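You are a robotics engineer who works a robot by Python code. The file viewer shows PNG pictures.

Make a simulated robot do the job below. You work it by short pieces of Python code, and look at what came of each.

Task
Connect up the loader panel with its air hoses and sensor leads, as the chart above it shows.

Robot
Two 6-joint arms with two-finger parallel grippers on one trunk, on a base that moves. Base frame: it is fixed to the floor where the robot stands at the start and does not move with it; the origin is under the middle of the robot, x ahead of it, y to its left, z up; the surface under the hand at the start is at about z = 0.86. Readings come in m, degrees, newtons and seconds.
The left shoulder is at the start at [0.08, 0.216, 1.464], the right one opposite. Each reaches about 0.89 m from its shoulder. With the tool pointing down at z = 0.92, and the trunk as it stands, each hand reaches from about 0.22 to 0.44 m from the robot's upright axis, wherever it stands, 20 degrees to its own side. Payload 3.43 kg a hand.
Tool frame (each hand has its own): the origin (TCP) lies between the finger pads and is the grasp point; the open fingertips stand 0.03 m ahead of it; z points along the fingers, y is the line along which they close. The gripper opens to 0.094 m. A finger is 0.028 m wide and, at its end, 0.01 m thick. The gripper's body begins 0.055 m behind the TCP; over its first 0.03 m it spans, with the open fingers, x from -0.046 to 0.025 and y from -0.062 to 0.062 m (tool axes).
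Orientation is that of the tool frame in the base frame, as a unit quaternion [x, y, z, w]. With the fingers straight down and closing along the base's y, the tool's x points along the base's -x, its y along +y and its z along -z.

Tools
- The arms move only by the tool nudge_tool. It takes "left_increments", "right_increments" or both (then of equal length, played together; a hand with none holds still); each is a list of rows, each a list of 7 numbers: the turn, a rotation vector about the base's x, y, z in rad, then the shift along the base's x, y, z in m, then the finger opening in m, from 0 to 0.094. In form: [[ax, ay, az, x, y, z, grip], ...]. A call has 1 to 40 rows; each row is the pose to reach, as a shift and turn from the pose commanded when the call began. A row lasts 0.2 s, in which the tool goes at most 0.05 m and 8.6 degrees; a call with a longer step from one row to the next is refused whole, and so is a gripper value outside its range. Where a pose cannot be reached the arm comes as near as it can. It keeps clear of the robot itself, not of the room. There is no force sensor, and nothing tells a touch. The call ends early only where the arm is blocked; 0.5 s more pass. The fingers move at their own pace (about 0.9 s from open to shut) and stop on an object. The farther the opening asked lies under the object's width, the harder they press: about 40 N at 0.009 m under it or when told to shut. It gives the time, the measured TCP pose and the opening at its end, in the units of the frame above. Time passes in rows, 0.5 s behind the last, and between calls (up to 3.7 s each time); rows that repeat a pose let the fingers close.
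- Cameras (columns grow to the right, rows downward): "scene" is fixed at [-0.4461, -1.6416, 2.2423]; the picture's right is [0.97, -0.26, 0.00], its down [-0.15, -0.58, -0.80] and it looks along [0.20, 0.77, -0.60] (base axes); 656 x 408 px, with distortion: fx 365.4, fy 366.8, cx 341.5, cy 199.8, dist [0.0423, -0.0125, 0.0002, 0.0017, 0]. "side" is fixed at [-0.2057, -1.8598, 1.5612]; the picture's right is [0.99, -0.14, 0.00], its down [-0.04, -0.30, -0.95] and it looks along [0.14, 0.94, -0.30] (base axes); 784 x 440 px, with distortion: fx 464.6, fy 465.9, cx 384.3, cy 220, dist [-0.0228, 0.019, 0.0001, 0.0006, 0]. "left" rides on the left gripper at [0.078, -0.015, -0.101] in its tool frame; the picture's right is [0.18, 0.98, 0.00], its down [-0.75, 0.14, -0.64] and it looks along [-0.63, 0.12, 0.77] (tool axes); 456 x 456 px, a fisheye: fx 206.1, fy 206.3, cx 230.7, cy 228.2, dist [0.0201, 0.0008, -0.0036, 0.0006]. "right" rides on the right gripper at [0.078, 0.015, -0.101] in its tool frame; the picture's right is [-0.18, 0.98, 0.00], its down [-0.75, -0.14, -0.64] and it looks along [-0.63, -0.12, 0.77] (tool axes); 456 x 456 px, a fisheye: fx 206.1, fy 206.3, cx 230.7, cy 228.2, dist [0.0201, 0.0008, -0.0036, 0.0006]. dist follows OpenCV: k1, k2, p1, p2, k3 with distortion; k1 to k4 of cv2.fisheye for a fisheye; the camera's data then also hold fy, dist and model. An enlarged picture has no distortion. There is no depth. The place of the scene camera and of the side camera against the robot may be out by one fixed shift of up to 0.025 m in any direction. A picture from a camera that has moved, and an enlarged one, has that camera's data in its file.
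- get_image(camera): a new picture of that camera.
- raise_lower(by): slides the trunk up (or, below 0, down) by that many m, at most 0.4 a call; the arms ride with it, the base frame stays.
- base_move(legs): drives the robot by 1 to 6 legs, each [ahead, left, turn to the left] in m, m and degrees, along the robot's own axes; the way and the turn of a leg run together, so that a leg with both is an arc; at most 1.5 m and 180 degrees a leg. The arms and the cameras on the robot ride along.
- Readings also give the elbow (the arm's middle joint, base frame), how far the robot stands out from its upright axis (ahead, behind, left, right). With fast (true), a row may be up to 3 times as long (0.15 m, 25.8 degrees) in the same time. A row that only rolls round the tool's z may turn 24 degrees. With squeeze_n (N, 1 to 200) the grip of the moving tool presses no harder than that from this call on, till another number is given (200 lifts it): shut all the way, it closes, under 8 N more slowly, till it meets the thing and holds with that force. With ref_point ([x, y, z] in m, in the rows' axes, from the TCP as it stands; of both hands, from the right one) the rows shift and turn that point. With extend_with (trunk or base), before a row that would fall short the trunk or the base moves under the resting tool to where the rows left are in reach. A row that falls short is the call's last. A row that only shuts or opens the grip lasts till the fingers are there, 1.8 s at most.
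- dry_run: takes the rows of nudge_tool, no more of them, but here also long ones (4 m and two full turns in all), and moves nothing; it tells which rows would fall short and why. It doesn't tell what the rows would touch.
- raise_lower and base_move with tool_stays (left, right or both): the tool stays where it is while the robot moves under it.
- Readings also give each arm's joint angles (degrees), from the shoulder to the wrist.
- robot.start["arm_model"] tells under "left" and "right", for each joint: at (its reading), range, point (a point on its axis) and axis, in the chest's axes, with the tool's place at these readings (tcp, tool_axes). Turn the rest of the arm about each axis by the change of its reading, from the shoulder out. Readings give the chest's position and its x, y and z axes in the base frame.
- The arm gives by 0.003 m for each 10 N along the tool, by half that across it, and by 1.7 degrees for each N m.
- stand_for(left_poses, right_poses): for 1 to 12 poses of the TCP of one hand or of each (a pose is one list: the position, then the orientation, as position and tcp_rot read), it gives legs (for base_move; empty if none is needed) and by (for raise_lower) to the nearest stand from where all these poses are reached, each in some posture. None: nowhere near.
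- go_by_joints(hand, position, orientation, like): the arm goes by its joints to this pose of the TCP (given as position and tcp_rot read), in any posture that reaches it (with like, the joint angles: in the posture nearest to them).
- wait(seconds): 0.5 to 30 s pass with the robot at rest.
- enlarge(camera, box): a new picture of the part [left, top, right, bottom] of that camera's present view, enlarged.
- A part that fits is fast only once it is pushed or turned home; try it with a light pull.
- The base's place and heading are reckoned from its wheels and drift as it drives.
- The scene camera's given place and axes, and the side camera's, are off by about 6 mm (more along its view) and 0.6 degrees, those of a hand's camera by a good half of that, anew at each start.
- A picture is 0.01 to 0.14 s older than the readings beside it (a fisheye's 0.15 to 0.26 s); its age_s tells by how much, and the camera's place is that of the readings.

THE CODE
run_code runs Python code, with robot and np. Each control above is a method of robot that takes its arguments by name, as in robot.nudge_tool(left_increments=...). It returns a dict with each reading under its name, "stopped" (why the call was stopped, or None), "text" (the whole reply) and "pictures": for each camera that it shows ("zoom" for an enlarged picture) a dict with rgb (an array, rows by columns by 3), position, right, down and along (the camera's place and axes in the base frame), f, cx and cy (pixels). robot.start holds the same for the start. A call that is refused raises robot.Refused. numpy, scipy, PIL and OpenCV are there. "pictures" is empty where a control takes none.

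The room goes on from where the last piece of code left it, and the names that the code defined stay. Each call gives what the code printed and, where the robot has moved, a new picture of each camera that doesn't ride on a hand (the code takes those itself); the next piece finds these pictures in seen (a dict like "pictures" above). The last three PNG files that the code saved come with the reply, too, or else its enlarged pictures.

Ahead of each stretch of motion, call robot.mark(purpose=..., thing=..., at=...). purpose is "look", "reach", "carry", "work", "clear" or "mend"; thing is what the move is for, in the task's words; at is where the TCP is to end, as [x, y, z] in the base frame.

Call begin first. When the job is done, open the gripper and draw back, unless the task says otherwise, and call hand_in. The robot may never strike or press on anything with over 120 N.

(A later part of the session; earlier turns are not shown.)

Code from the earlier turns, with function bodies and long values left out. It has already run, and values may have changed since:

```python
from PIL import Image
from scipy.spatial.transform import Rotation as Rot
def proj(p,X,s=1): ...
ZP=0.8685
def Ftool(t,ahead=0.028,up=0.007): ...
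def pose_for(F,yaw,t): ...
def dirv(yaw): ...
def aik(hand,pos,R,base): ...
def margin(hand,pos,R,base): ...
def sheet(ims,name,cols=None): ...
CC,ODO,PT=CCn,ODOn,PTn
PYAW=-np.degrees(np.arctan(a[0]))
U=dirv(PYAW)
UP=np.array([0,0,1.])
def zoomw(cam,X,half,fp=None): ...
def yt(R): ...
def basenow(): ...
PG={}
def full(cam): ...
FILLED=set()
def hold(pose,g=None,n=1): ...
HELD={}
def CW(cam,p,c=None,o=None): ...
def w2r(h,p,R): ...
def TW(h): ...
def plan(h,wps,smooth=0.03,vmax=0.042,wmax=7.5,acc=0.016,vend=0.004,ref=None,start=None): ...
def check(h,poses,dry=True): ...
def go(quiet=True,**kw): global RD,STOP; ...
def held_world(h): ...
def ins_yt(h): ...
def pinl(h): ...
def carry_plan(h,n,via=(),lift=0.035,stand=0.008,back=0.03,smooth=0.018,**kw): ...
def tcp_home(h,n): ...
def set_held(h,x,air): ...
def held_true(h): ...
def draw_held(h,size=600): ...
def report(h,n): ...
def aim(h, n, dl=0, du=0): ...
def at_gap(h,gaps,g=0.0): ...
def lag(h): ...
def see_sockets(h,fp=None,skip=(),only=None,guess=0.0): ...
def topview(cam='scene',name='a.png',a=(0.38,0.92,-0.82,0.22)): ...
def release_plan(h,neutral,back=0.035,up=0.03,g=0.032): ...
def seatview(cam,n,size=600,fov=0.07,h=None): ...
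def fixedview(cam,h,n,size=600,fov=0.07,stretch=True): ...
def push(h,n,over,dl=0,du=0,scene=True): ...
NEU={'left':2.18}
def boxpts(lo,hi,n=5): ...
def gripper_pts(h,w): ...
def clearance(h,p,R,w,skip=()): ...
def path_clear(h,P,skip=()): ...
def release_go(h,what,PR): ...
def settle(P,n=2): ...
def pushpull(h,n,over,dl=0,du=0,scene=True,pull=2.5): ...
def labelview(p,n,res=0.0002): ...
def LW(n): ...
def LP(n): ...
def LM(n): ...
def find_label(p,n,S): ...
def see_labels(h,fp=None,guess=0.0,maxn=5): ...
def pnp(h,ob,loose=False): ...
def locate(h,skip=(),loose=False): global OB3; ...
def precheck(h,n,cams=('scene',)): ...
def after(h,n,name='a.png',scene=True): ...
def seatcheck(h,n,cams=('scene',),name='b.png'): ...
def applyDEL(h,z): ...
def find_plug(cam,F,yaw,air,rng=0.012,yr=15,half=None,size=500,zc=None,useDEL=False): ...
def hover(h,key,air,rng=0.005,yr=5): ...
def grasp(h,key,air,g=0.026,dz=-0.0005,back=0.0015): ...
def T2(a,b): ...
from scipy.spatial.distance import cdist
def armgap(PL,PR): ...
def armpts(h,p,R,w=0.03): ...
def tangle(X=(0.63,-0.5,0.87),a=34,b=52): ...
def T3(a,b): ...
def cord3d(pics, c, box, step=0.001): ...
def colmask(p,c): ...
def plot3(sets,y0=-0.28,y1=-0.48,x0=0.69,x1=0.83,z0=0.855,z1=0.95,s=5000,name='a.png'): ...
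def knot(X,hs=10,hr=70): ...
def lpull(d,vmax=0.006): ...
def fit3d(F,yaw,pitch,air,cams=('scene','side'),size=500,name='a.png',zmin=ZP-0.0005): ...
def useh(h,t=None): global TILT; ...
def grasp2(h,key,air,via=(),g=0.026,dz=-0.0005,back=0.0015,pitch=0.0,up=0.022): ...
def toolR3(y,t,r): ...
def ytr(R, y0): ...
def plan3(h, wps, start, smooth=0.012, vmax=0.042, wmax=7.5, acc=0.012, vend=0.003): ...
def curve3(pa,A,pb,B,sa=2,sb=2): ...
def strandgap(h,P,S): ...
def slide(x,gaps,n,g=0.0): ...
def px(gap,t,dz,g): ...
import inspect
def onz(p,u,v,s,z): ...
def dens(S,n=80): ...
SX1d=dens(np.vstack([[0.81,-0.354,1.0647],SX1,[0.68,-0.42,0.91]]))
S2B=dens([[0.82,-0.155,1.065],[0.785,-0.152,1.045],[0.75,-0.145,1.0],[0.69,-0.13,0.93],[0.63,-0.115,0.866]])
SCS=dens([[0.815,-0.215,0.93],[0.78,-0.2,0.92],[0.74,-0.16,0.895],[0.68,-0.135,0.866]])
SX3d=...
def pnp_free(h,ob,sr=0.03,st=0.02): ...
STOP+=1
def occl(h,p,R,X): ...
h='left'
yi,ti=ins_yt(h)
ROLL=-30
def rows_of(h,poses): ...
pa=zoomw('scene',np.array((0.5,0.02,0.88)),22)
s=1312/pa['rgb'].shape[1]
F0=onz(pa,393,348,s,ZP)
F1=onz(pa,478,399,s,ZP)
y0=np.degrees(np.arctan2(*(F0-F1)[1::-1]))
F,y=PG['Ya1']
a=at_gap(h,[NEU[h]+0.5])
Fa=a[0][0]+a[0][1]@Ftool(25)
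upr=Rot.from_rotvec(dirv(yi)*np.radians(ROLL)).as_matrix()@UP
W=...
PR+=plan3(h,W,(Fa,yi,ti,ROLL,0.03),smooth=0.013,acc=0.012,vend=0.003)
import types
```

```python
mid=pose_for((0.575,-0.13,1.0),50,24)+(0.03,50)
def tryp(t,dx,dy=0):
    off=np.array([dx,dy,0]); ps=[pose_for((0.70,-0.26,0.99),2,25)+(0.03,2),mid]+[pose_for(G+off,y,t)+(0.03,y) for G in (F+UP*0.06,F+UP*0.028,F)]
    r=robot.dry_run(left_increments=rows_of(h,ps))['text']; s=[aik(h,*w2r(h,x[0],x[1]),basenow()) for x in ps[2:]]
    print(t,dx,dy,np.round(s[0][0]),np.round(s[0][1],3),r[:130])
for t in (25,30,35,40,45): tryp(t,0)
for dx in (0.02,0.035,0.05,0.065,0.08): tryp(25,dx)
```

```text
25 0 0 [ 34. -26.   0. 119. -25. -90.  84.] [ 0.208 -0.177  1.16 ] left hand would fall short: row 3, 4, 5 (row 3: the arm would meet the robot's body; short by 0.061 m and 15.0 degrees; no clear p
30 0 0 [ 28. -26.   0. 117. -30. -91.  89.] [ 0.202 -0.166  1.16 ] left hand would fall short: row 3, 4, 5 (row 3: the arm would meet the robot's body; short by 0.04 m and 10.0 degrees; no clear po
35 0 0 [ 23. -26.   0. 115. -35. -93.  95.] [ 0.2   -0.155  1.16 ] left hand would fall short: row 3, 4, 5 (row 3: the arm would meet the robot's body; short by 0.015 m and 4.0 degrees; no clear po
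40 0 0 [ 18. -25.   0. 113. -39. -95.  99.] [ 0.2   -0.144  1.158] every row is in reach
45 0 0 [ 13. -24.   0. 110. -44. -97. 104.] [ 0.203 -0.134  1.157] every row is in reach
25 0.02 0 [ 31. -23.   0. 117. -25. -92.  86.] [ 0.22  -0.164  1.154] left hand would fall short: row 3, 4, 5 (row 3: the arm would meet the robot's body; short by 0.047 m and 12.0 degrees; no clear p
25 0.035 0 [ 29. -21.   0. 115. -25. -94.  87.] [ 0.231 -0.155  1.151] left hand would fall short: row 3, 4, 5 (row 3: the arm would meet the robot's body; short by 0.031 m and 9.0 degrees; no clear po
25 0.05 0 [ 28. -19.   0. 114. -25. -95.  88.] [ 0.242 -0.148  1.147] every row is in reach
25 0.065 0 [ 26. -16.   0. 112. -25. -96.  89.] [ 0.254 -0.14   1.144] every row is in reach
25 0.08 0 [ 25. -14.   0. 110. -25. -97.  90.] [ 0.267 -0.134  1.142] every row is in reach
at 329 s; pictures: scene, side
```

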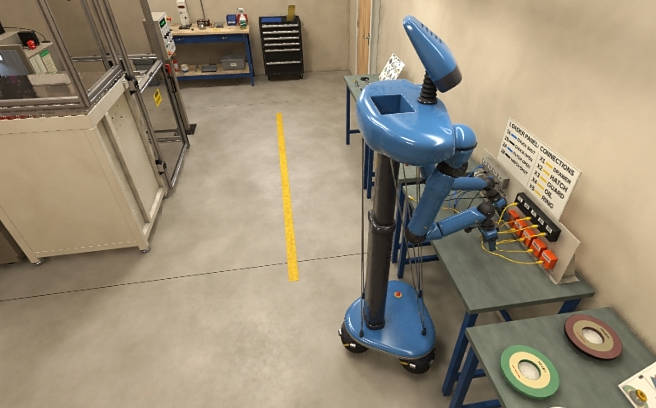

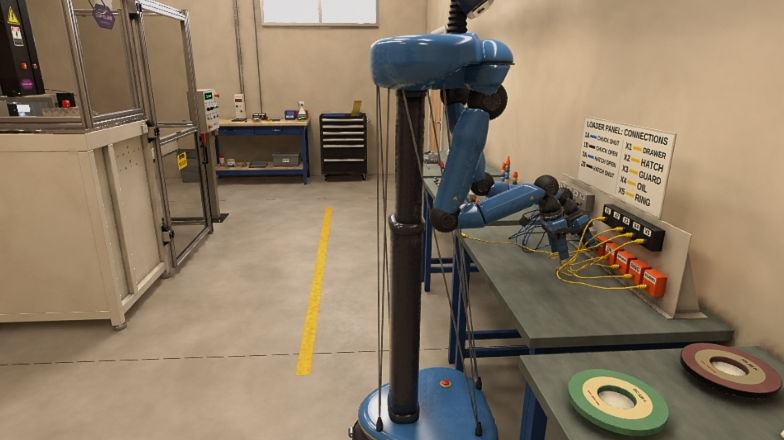

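```python
pb=zoomw('side',np.array((0.5,0.02,0.88)),30); sb=1568/pb['rgb'].shape[1]
Bp=[(600,455),(700,482),(800,508),(950,533),(1100,543),(1280,553),(1400,585),(1568,652)]
SA=curve3(pa,[(482,401),(525,426),(570,445),(990,563),(1080,567),(1150,571),(1230,592),(1305,641)],pb,Bp,s,sb); print(np.round(SA,3))
# fill the hidden stretch from the side view, heights interpolated
mids=[onz(pb,u,v,sb,z) for (u,v),z in zip([(800,508),(950,533),(1050,541)],np.linspace(SA[2,2],SA[3,2],5)[1:4])]; print(np.round(mids,3))
SAd=dens(np.vstack([SA[:3],mids,SA[3:]]),120)
for t in (36,38,40):
    p,R=pose_for(F+0.003*dirv(y),y,t); G=p+gripper_pts(h,0.03)@R.T; cam=G[-27:]
    print(t,'camera lowest',cam[:,2].min().round(3),'camera-cord',round(cdist(cam,SAd).min()*1000),'body-cord',round(cdist(G[G[:,2]>0.9],SAd).min()*1000))
    p,R=pose_for(PT['X2']+0.003*U,PYAW,t); G=p+gripper_pts(h,0.03)@R.T
    print('   at X2',margin(h,*w2r(h,p,R),basenow()),{k:round(v*1000) for k,v in clearance(h,p,R,0.03).items() if v<0.04},round(cdist(G,SX1d).min()*1000)); armgap([(p,R,0,0)],[TW('right')+(0.05,-4.)])
```

```text
[[ 0.455  0.055  0.865]
 [ 0.46   0.034  0.869]
 [ 0.471  0.02   0.869]
 [ 0.567 -0.088  0.883]
 [ 0.595 -0.097  0.883]
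 [ 0.618 -0.102  0.88 ]
 [ 0.642 -0.112  0.875]
 [ 0.652 -0.143  0.877]]
[[ 0.492 -0.018  0.872]
 [ 0.526 -0.054  0.876]
 [ 0.549 -0.073  0.879]]
36 camera lowest 0.903 camera-cord 27 body-cord 27
   at X2 (np.float64(34.80461244371553), array([-33.8545,  21.2806,   0.    ,  89.4583, -19.382 , -80.1954,  31.8717])) {'up': 2, 'X3': 23, 'X1': 22} 30
least gap between arms mm 115 at row 0
38 camera lowest 0.898 camera-cord 22 body-cord 35
   at X2 (np.float64(36.61097438628691), array([-34.3182,  20.2168,   0.    ,  90.2418, -20.7259, -78.389 ,  32.5863])) {'up': 3, 'X3': 22, 'X1': 22} 30
least gap between arms mm 113 at row 0
40 camera lowest 0.893 camera-cord 17 body-cord 29
   at X2 (np.float64(38.46081079277843), array([-34.7817,  19.1756,   0.    ,  90.9276, -22.1208, -76.5392,  33.3761])) {'up': 4, 'X3': 22, 'X1': 22} 30
least gap between arms mm 111 at row 0
at 329 s; pictures: 2003_zoom.png
```

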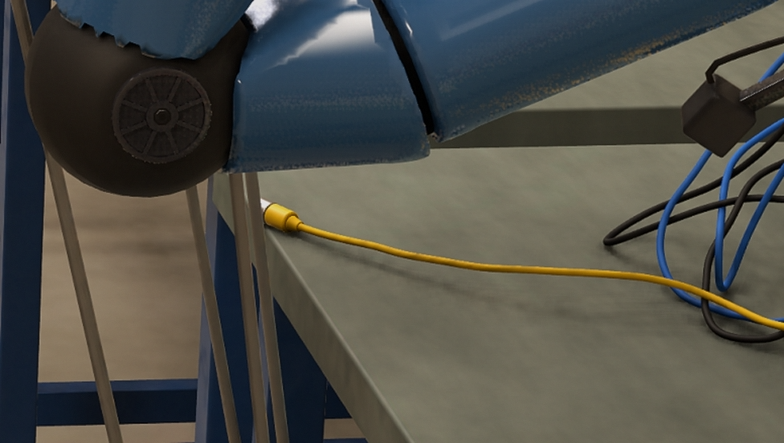

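```python
T=39; useh(h,T)
a=at_gap(h,[NEU[h]+0.5]); PR=a+hold(a[0],0.03); Fa=a[0][0]+a[0][1]@Ftool(T)
W=[(Fa-U*0.04+upr*0.026,yi,ti,ROLL,0.03),(np.array([0.70,-0.255,0.985]),2,27,-20,0.03),(np.array([0.585,-0.11,0.99]),50,32,0,0.03),(np.array([0.485,0.03,0.93]),103,T,0,0.03),(F+UP*0.026,y,T,0,0.03)]
PR+=plan3(h,W,(Fa,yi,ti,ROLL,0.03),smooth=0.013,acc=0.012,vend=0.003)
Pd=plan(h,[(F+0.002*dirv(y),y,T,0.03)],start=PR[-1],acc=0.008,vend=0.003)
check(h,PR+Pd); path_clear(h,PR)
for S_ in (SX1d,S2B,SCS,SAd): strandgap(h,PR,S_)
Pc=plan(h,[(F+[0.008,-0.006,0.025],y-2,T,0),(np.array([0.51,0.01,0.96]),90,T,0),(np.array([0.58,-0.14,1.04]),45,T,0),(np.array([0.66,-0.32,1.09]),5,T,0),(np.array([0.745,-0.408,1.085]),PYAW,T,0),(PT['X2']-U*0.042,PYAW,T,0),(PT['X2']-U*0.017,PYAW,T,0)],start=Pd[-1],smooth=0.018,acc=0.011,vend=0.002)
check(h,Pc,dry=False); print(robot.dry_run(left_increments=rows_of(h,PR[2::3]+Pd[-1:]+Pc))['text']); path_clear(h,Pc); strandgap(h,Pc,SX1d); armgap(Pc,[TW('right')+(0.05,-4.)])
```

```text
left 31 rows; least joint margin 14.2 at row 20 [  -9.  -24.    0.  116.  -37. -101.  101.]
every row is in reach
clear mm: {'low': (np.float64(4.1), 1), 'up': (np.float64(11.5), 0), 'HATCH': (np.float64(-1.9), 0)}
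strand gap mm [ 27.  27.  27.  29.  43.  62.  85. 114. 138. 161. 182. 204. 219. 230. 242. 254. 253. 253. 251. 252. 259. 271. 292. 315. 333. 345. 350.]
strand gap mm [ 61.  61.  62.  56.  52.  62.  75.  90.  86.  85.  91. 100. 102. 106. 113. 115. 116. 120. 127. 137. 143. 123. 111. 108. 111. 114. 117.]
strand gap mm [ 52.  52.  56.  66.  68.  77.  89. 112. 122. 130. 137. 145. 149. 150. 153. 152. 154. 160. 170. 180. 174. 157. 150. 152. 157. 161. 162.]
strand gap mm [182. 182. 179. 172. 160. 151. 145. 133. 123. 117. 117. 119. 113. 111. 108. 100.  89.  79.  73.  68.  63.  56.  46.  35.  30.  27.  26.]
left 25 rows; least joint margin 9.9 at row 9 [ -35.  -24.    0.  129.  -40. -105.   85.]
every row is in reach
clear mm: {'up': (np.float64(23.2), 24)}
strand gap mm [347. 340. 320. 294. 273. 261. 258. 260. 260. 259. 249. 240. 224. 195. 168. 145. 125. 102.  83.  65.  50.  43.  45.  42.  41.]
least gap between arms mm 85 at row 20
at 329 s; pictures: scene, side
```

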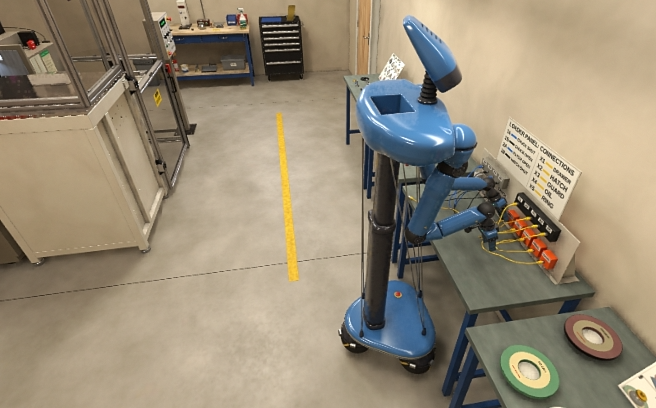

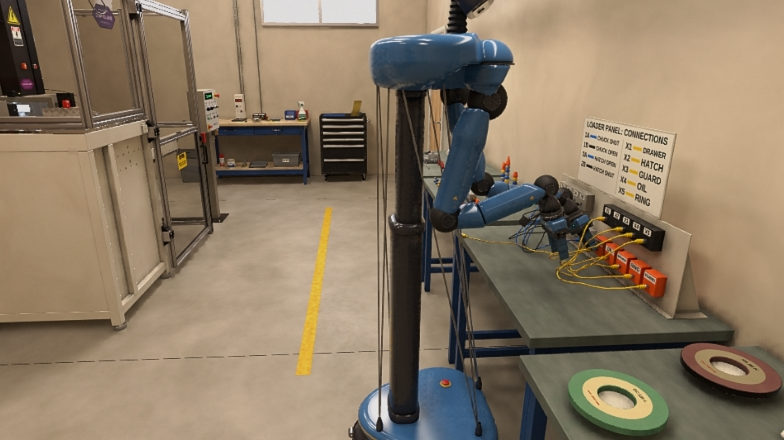

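```python
PR=a+hold(a[0],0.03); W0=(Fa-U*0.04+upr*0.026,yi,ti,ROLL,0.03)
PR+=plan3(h,[W0],(Fa,yi,ti,ROLL,0.03),acc=0.012,vend=0.01)
P2=plan3(h,W[1:],W0,smooth=0.015,acc=0.012,vend=0.003)
assert check(h,PR+P2)
release_go(h,'plug in the HATCH sensor',PR)
robot.mark(purpose='reach',thing='free plug of the HATCH sensor lead',at=pose_for(F,y,T)[0].tolist())
go(left=settle(P2,2))
hover(h,'Ya1',False,rng=0.005,yr=6)
Fs,ys,im=find_plug('scene',F,y,False,rng=0.006,yr=10)
sheet([seatview(c,'HATCH',500) for c in ('side','scene')]+[im],'b.png')
```

```text
left 28 rows; least joint margin 14.3 at row 22 [  -4.  -24.    0.  114.  -37. -101.  103.]
every row is in reach
left t 330.7 err mm [0.2 1.4 0.2] deg [ 0.29 -0.33  0.28] width 0.0297 q [-8.5, 6.6, 0.0, 88.5, 24.8, -65.9, 10.9] chest z 1.5041 stopped None
left t 335.8 err mm [-1.  -0.1 -1.2] deg [-0.31 -0.07 -0.31] width 0.0297 q [19.0, -24.1, 0.0, 106.4, -38.2, -89.5, 101.7] chest z 1.5041 stopped None
  sockets used: []
  labels used: []
no landmarks seen
left plug [0.4362 0.0893 0.8666] 116.7
moved by [-0.8  1.6  0. ] 2.7
scene plug [0.441  0.0823 0.8666] 108.5
at 336 s; pictures: scene, side, a.png, b.png
```

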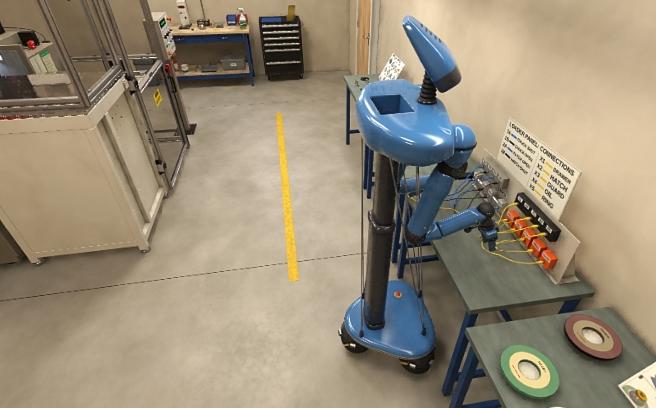

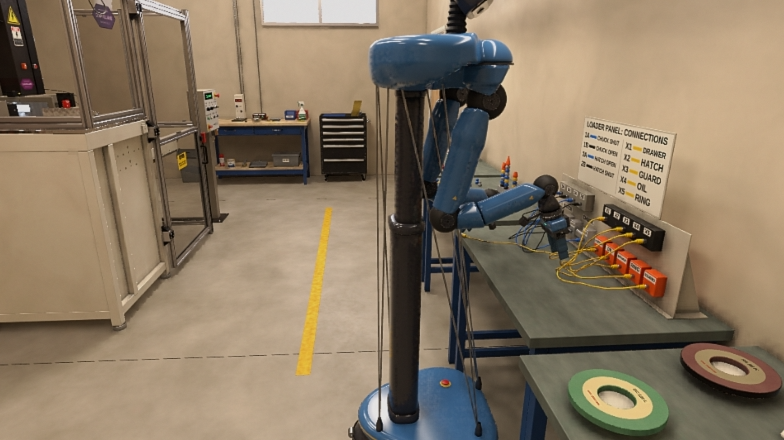

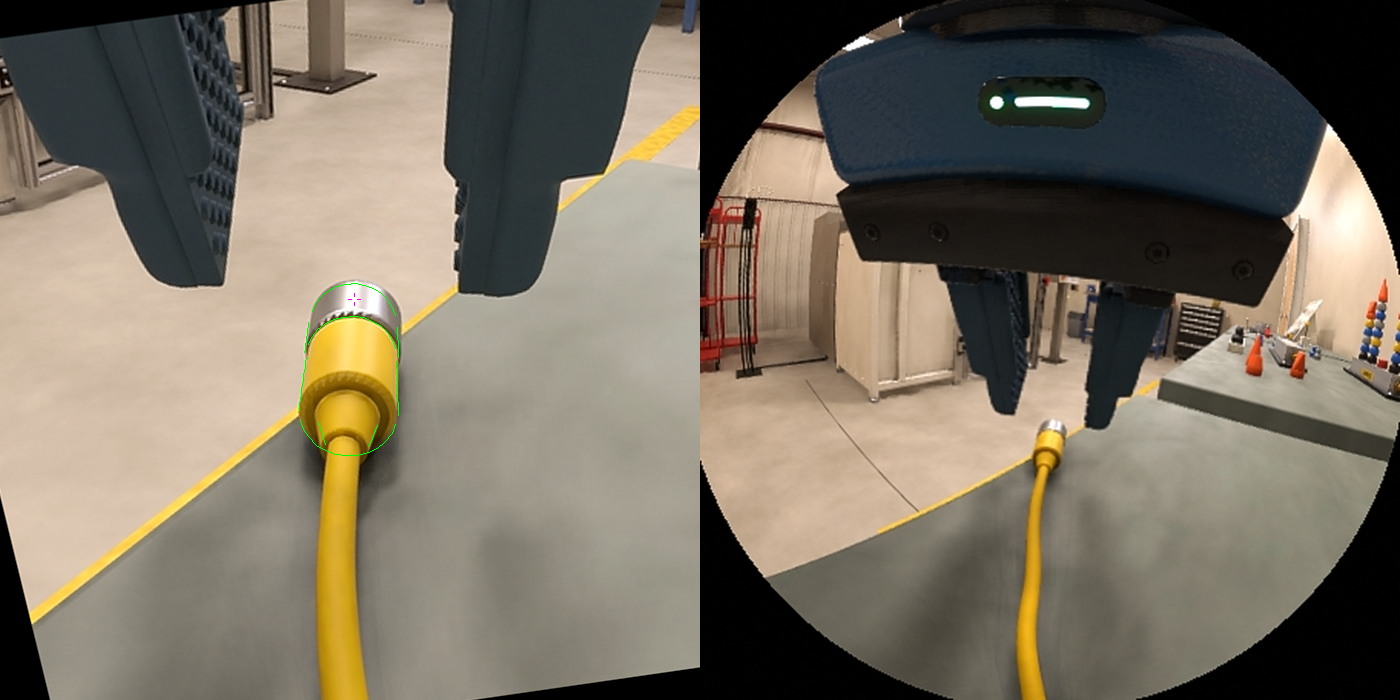

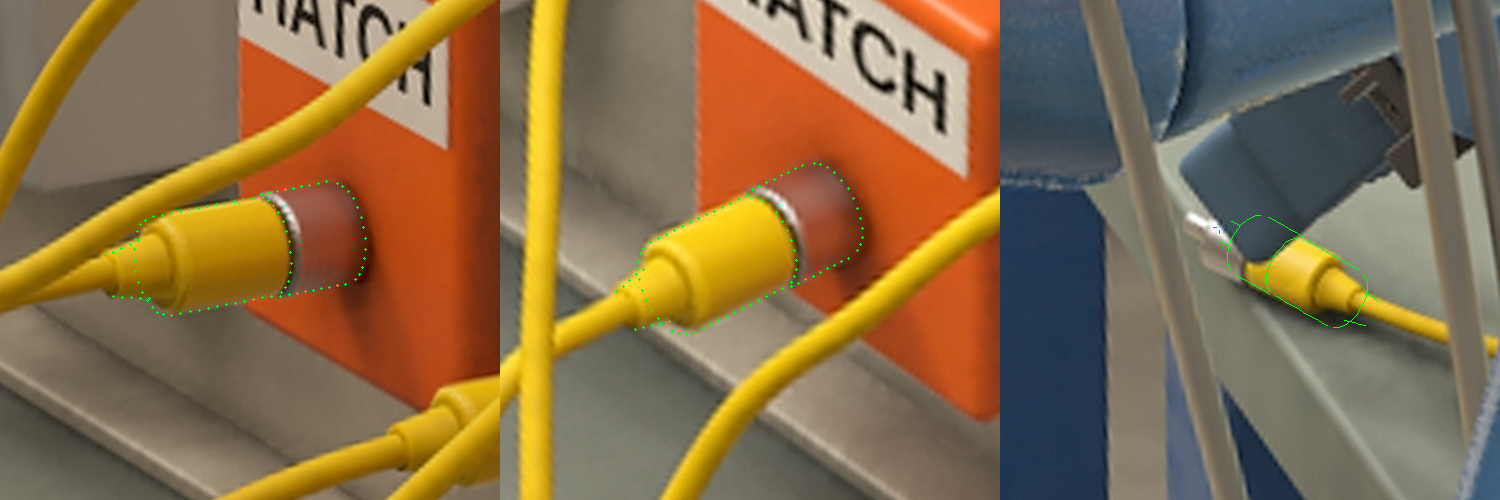

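```python
PG['Ya1']=(np.array([0.4368,0.0881,ZP]),116.0); F,y=PG['Ya1']
assert check(h,plan(h,[(F+0.002*dirv(y),y,T,0.03)],acc=0.008,vend=0.003))
grasp(h,'Ya1',False,g=0.03,dz=-0.0003,back=-0.002)
sheet([Image.fromarray(zoomw(c,F,12)['rgb']).resize((880,520)) for c in ('scene','side')],'b.png')
```

```text
left 4 rows; least joint margin 25.8 at row 0 [ 19. -23.   0. 105. -38. -89. 103.]
every row is in reach
left t 337.8 err mm [-0.2  0.8  1.5] deg [-0.07  0.09  0.1 ] width 0.0124 q [20.2, -21.9, 0.0, 100.1, -38.3, -86.9, 105.2] chest z 1.5041 stopped None
  sockets used: []
  labels used: []
no landmarks seen
up by landmarks 0.3
held left along,left,up mm, yaw,pitch deg [-1.43 -0.25  0.1  -1.14  3.6 ] score 2.558
held left along,left,up mm, yaw,pitch deg [-2.06 -0.25  0.1   0.    0.6 ] score 2.459
at 338 s; pictures: scene, side, a.png, b.png
```

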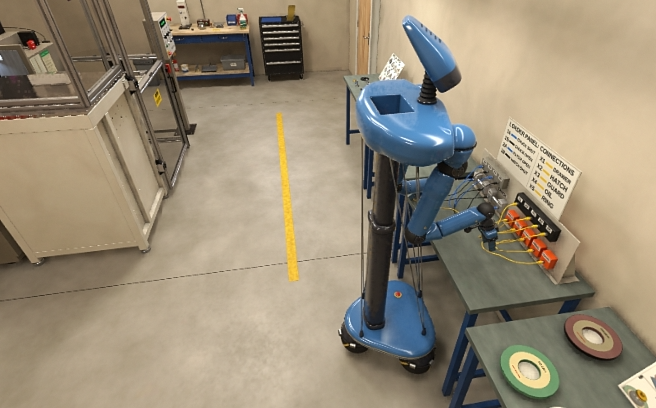

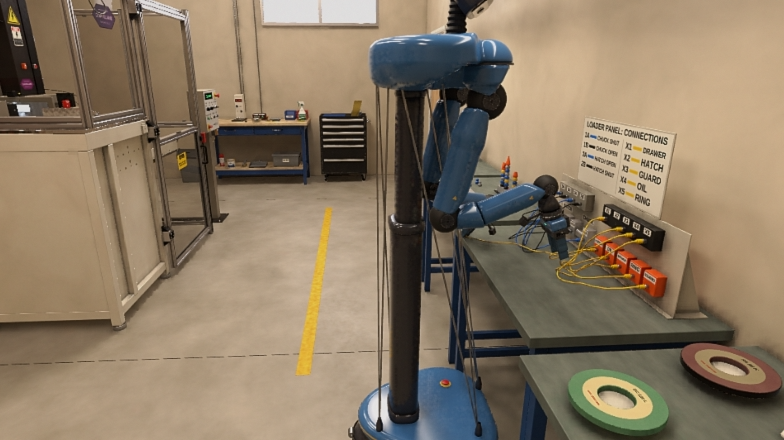

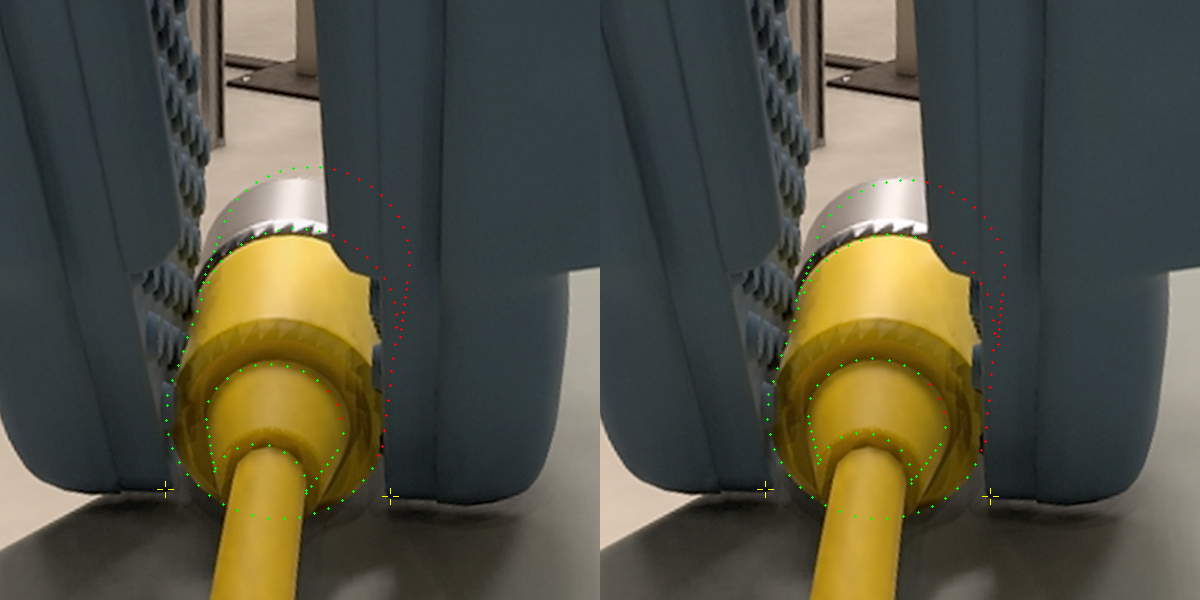

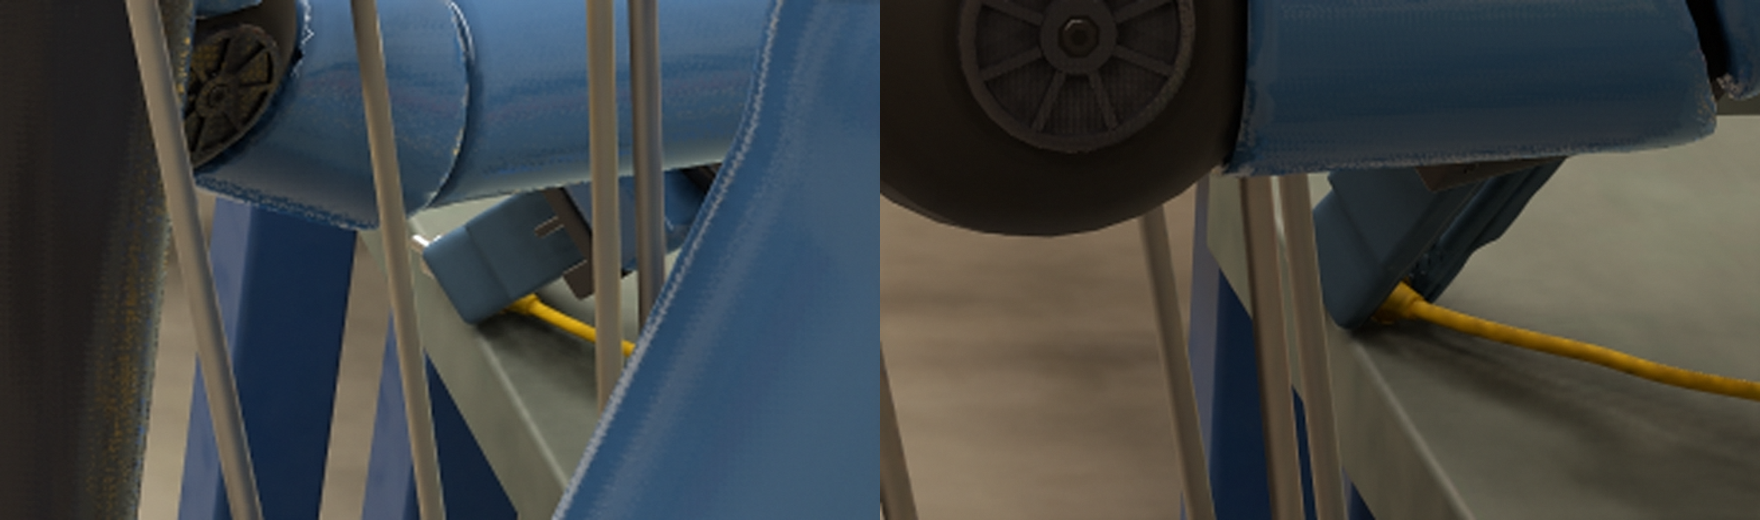

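```python
set_held('left',[-1.3,-0.2,-0.15,0,0.8],False)
via=[((0.51,0.01,0.96),90),((0.58,-0.14,1.04),45),((0.665,-0.32,1.09),5),((0.75,-0.408,1.083),PYAW)]
Fc,u=held_world(h); y0,t0=yt(TW(h)[1]); yi,ti=ins_yt(h); d=pinl(h)+0.009
w=[(Fc+[0.008,-0.006,0.025],y0-2,t0,0.0)]+[(np.array(v[0]),v[1],ti,0.0) for v in via]+[(PT['X2']-U*(d+0.025),yi,ti,0.0),(PT['X2']-U*d,yi,ti,0.0)]
P=settle(plan(h,w,smooth=0.018,ref=HELD[h][0],acc=0.011,vend=0.002),2)
assert check(h,P); path_clear(h,P); strandgap(h,P,SX1d); strandgap(h,P,SX3d); armgap(P,[TW('right')+(0.05,-4.)])
robot.mark(purpose='carry',thing='HATCH sensor lead to socket X2',at=tcp_home('left','X2'))
go(left=P)
precheck('left','X2',('scene','side'))
Image.fromarray(zoomw('side',np.array((0.68,-0.30,0.95)),56)['rgb']).resize((1568,886),Image.LANCZOS).save('b.png')
```

```text
left 27 rows; least joint margin 10.5 at row 9 [ -33.  -24.    0.  129.  -40. -104.   85.]
every row is in reach
clear mm: {'up': (np.float64(22.8), 24)}
strand gap mm [346. 340. 323. 298. 277. 264. 260. 261. 261. 262. 252. 242. 228. 198. 170. 145. 124. 101.  81.  63.  49.  43.  45.  42.  41.  41.  41.]
strand gap mm [364. 358. 342. 319. 300. 287. 280. 276. 273. 274. 278. 279. 264. 242. 218. 195. 172. 138. 105.  76.  53.  42.  40.  39.  38.  38.  38.]
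least gap between arms mm 86 at row 20
left t 343.3 err mm [ 0.1 -0.  -0.5] deg [0.08 0.02 0.12] width 0.0124 q [-35.6, 17.7, 0.0, 93.8, -21.6, -79.7, 33.5] chest z 1.5041 stopped None
reading minus command along,left,up [ 0.1 -0.  -0.5]
  sockets used: []
  labels used: ['X3', 'X4', 'X5', 'OIL', 'DRAWER', 'HATCH']
pnp deg [0.12 0.12 0.19] mm along,left,up [-0.02 -0.12 -0.68] res [0.9 0.8 1.4 0.5 0.6 0.3]
tip vs X2 along,left,up mm [-9.07  0.08 -0.78] axis yaw,pitch [ 0.19 -0.13]
at 343 s; pictures: scene, side, a.png, b.png
```

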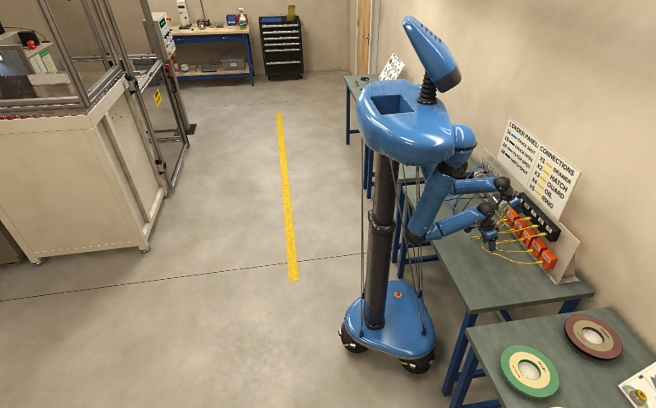

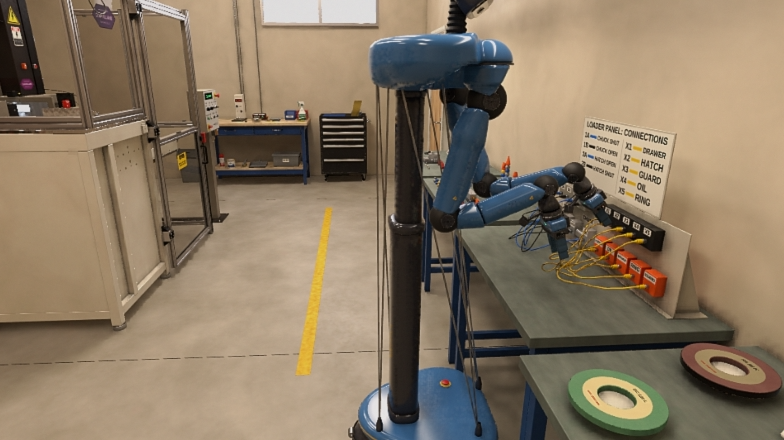

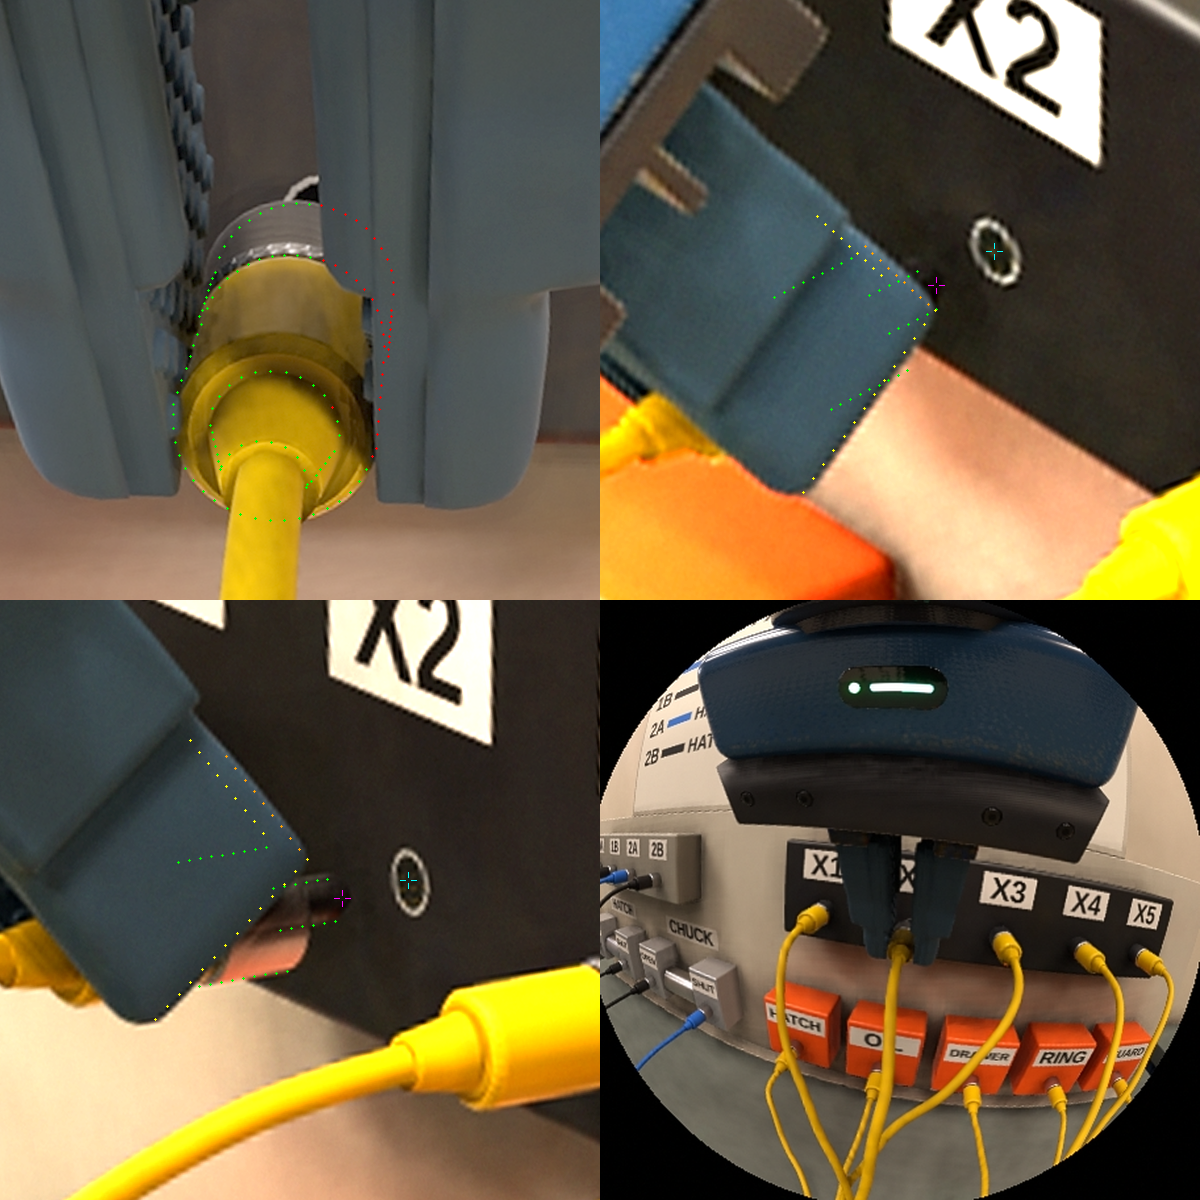

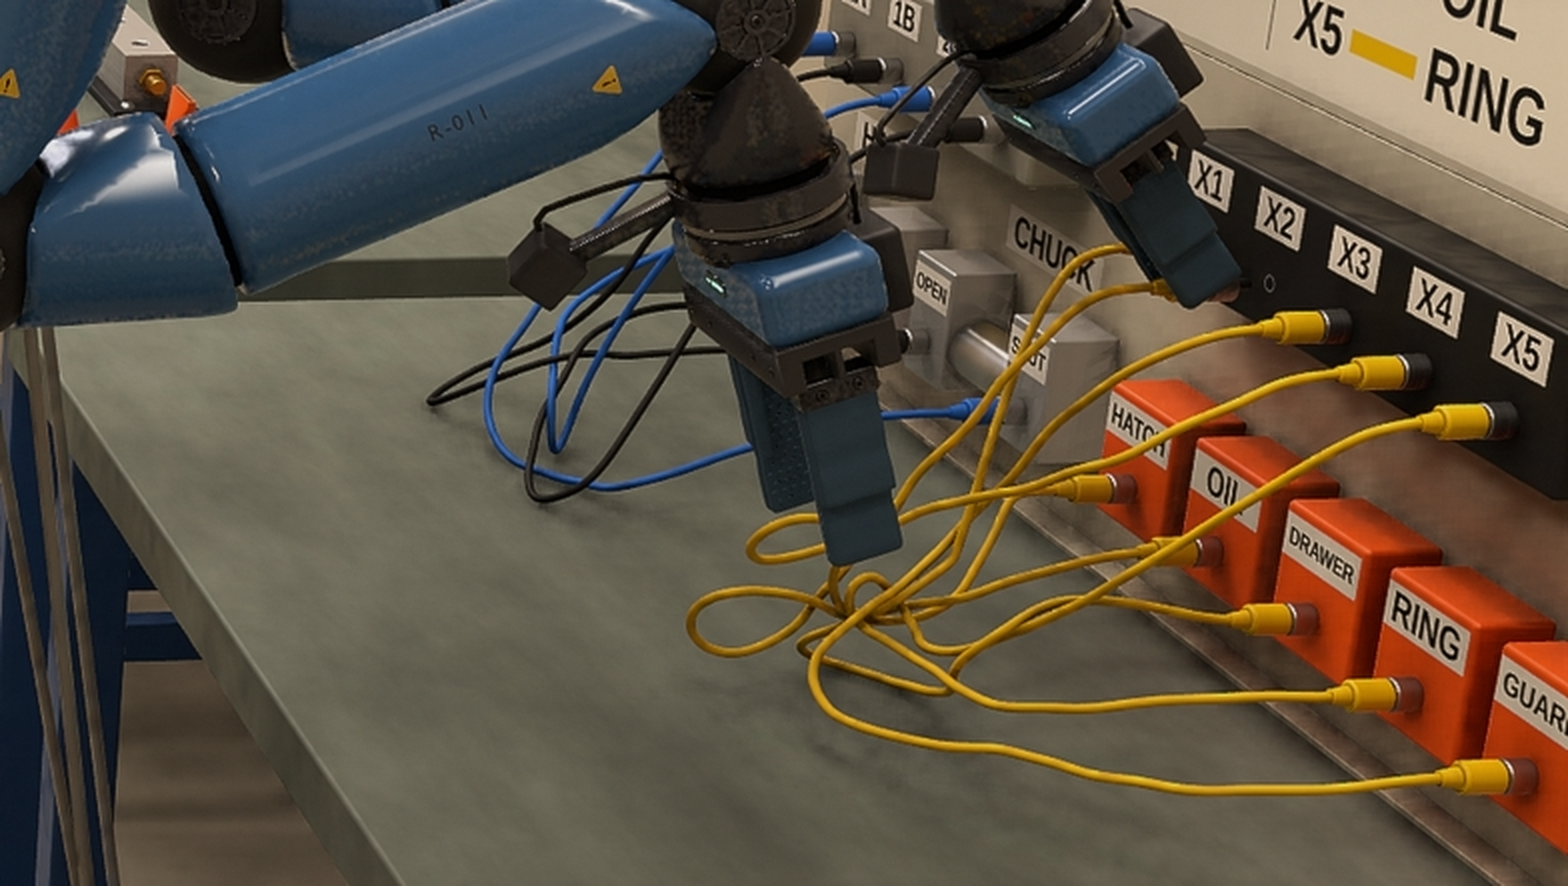

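```python
robot.mark(purpose='work',thing='press the plug home in X2 and pull-test it',at=tcp_home('left','X2'))
pushpull('left','X2',6.5,du=-0.2,scene=('scene','side'),pull=2.4)
```

```text
left t 346.2 err mm [ 1.5 -0.4 -0.9] deg [-0.17 -0.24 -0.03] width 0.0124 q [-34.4, 19.6, 0.0, 90.9, -21.0, -78.0, 32.7] chest z 1.5032 stopped None
reading minus command along,left,up [ 1.5 -0.3 -0.9]
  sockets used: []
  labels used: ['X3', 'X1', 'X4', 'X5', 'OIL', 'DRAWER']
pnp deg [-0.14  0.12  0.11] mm along,left,up [ 1.74 -0.37 -0.32] res [0.2 0.8 0.5 0.4 0.6 0.7]
tip vs X2 along,left,up mm [ 8.29 -0.48  0.22] axis yaw,pitch [-0.07  0.01]
gap of ferrule mm 0.71
at 346 s; pictures: scene, side, a.png
```

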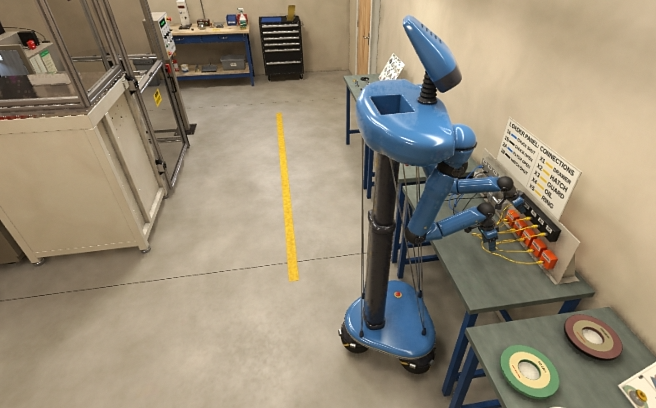

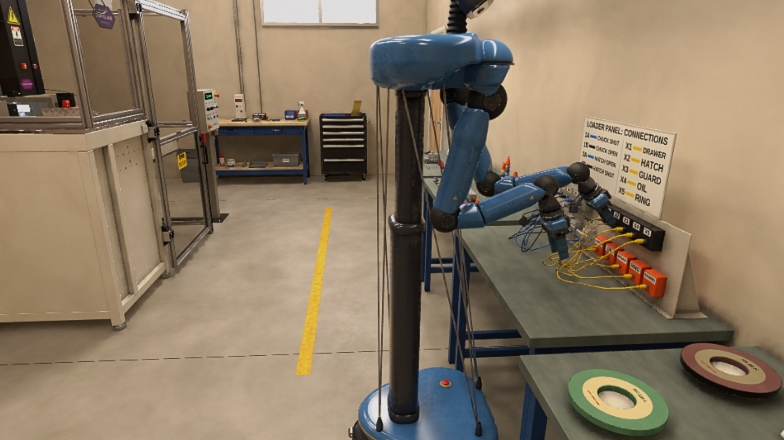

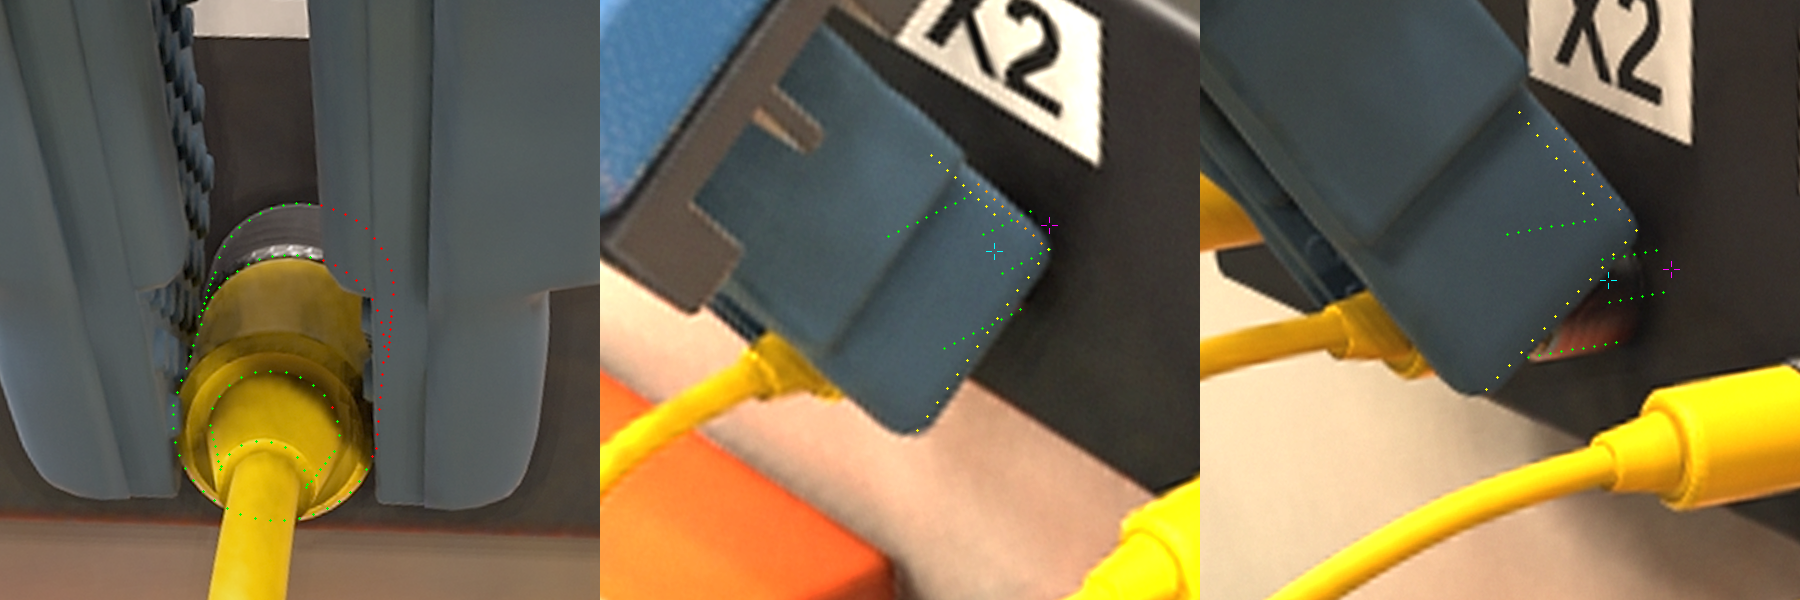

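```python
FILLED.add('X2')
AIR=['1A','1B','2A','2B','HO','HS','CO','CS']
pr_,Rr_=TW('right'); print({n:occl('right',pr_,Rr_,PT[n]-0.012*U) for n in AIR})
w0=CW('left',full('left')); pl,Rl=TW('left')
def cam_at(p,R):
    w=dict(w0); D=R@Rl.T; w['position']=p+D@(w0['position']-pl)
    for k in('right','down','along'): w[k]=D@w0[k]
    return w
def vis(p,R,n):
    w=cam_at(p,R); c=proj(w,[PT[n]-0.012*U])[0]; body=(60<c[0]<380) and (c[1]>255+(c[0]-92)*0.115); fing=(185<c[0]<285) and c[1]>175
    return int(np.hypot(c[0]-228,c[1]-228)<220 and not body and not fing)
a=at_gap(h,[NEU[h]+0.5]); PR0=a+hold(a[0],0.03); Fh=a[0][0]+a[0][1]@Ftool(T); y0,t0=yt(a[0][1]); cands={}
for Fr,yy,t in [((0.62,-0.15,1.08),-4,39),((0.64,-0.22,1.09),-4,39),((0.63,-0.25,1.09),0,39),((0.62,-0.2,1.08),-10,39),((0.62,-0.25,1.08),-4,30)]:
    PR=PR0+plan(h,[(Fh-U*0.04+UP*0.024,y0,t0,0.03),(np.array([0.72,-0.37,1.11]),y0,t0,0.04),(np.array(Fr),yy,t,0.05)],start=PR0[-1],smooth=0.015,acc=0.012)
    ok=check(h,PR); p,R=PR[-1][:2]; cands[Fr]=PR
    print(Fr,yy,t,ok,{n:vis(p,R,n) for n in AIR},{n:occl('left',p,R,PT[n]-0.012*U) for n in ('1A','HO','CS')})
```

```text
{'1A': [53, -6], '1B': [73, 13], '2A': [97, 28], '2B': [80, 41], 'HO': [42, 1], 'HS': [48, 2], 'CO': [13, 1], 'CS': [-6, 32]}
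left 15 rows; least joint margin 2.0 at row 14 [ -7. -33.   0. 145.  -4. -74.   7.]
every row is in reach
(0.62, -0.15, 1.08) -4 39 True {'1A': 1, '1B': 0, '2A': 0, '2B': 0, 'HO': 1, 'HS': 0, 'CO': 1, 'CS': 1} {'1A': [113, 128], 'HO': [63, 114], 'CS': [210, 252]}
left 14 rows; least joint margin 5.3 at row 13 [-27. -23.   0. 142. -17. -83.  24.]
every row is in reach
(0.64, -0.22, 1.09) -4 39 True {'1A': 1, '1B': 1, '2A': 0, '2B': 0, 'HO': 1, 'HS': 1, 'CO': 1, 'CS': 1} {'1A': [79, 82], 'HO': [7, 70], 'CS': [147, 203]}
left 13 rows; least joint margin 7.3 at row 12 [-38. -20.   0. 140. -25. -89.  36.]
every row is in reach
(0.63, -0.25, 1.09) 0 39 True {'1A': 1, '1B': 1, '2A': 1, '2B': 0, 'HO': 1, 'HS': 1, 'CO': 1, 'CS': 1} {'1A': [82, 78], 'HO': [9, 59], 'CS': [128, 189]}
left 14 rows; least joint margin 3.2 at row 13 [-19. -30.   0. 144.  -8. -75.  12.]
every row is in reach
(0.62, -0.2, 1.08) -10 39 True {'1A': 1, '1B': 1, '2A': 0, '2B': 0, 'HO': 1, 'HS': 1, 'CO': 0, 'CS': 1} {'1A': [107, 112], 'HO': [39, 89], 'CS': [174, 224]}
left 13 rows; least joint margin 6.8 at row 12 [-33. -17.   0. 140. -16. -97.  27.]
every row is in reach
(0.62, -0.25, 1.08) -4 30 True {'1A': 1, '1B': 1, '2A': 1, '2B': 0, 'HO': 1, 'HS': 1, 'CO': 1, 'CS': 0} {'1A': [76, 79], 'HO': [6, 59], 'CS': [134, 191]}
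at 346 s; pictures: scene, side
```

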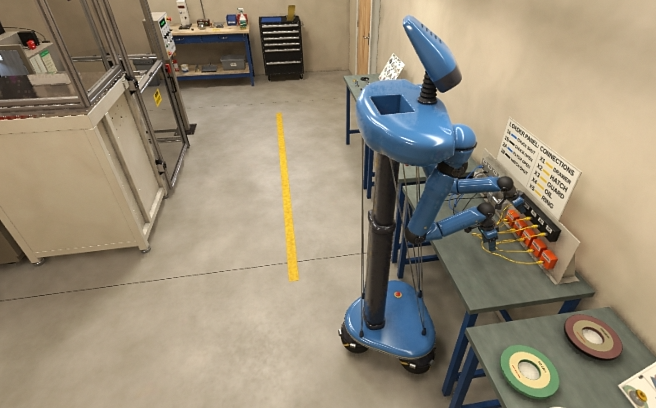

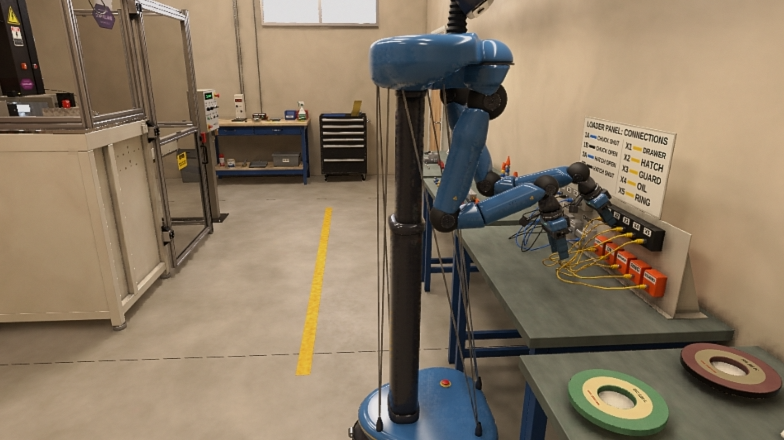

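```python
PR=PR0+plan(h,[(Fh-U*0.04+UP*0.024,y0,t0,0.03),(np.array([0.72,-0.365,1.11]),y0,37,0.04),(np.array([0.62,-0.21,1.07]),-4,33,0.05)],start=PR0[-1],smooth=0.015,acc=0.012)
assert check(h,PR); path_clear(h,PR); strandgap(h,PR,SX1d); strandgap(h,PR,S2B); armgap(PR,[TW('right')+(0.05,-4.)])
release_go(h,'plug in X2',PR)
RD=robot.wait(seconds=2.0); STOP+=1
YEL=['X1','X2','X3','X4','X5','HATCH','OIL','DRAWER','RING','GUARD']
sheet([seatview('side',n,360) for n in YEL],'a.png',5)
sheet([seatview('scene',n,360) for n in YEL],'b.png',5)
Image.fromarray(zoomw('side',np.array((0.72,-0.30,1.0)),84)['rgb']).resize((1568,886),Image.LANCZOS).save('c.png')
```

```text
left 14 rows; least joint margin 5.3 at row 13 [-25. -24.   0. 142. -13. -87.  22.]
every row is in reach
clear mm: {'up': (np.float64(5.2), 1), 'X2': (np.float64(-0.1), 0), 'X3': (np.float64(22.9), 1), 'X1': (np.float64(22.4), 1)}
strand gap mm [ 38.  31.  34.  38.  48.  68.  96. 107. 121. 142. 161. 177. 189. 195.]
strand gap mm [219. 219. 222. 229. 227. 217. 206. 185. 169. 160. 157. 156. 157. 157.]
least gap between arms mm 98 at row 4
left t 350.1 err mm [-1.8  1.3 -0.4] deg [ 0.06  0.23 -0.11] width 0.05 q [-23.7, -24.5, 0.0, 142.0, -12.5, -87.0, 20.9] chest z 1.5041 stopped None
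at 352 s; pictures: scene, side, a.png, b.png, c.png
```

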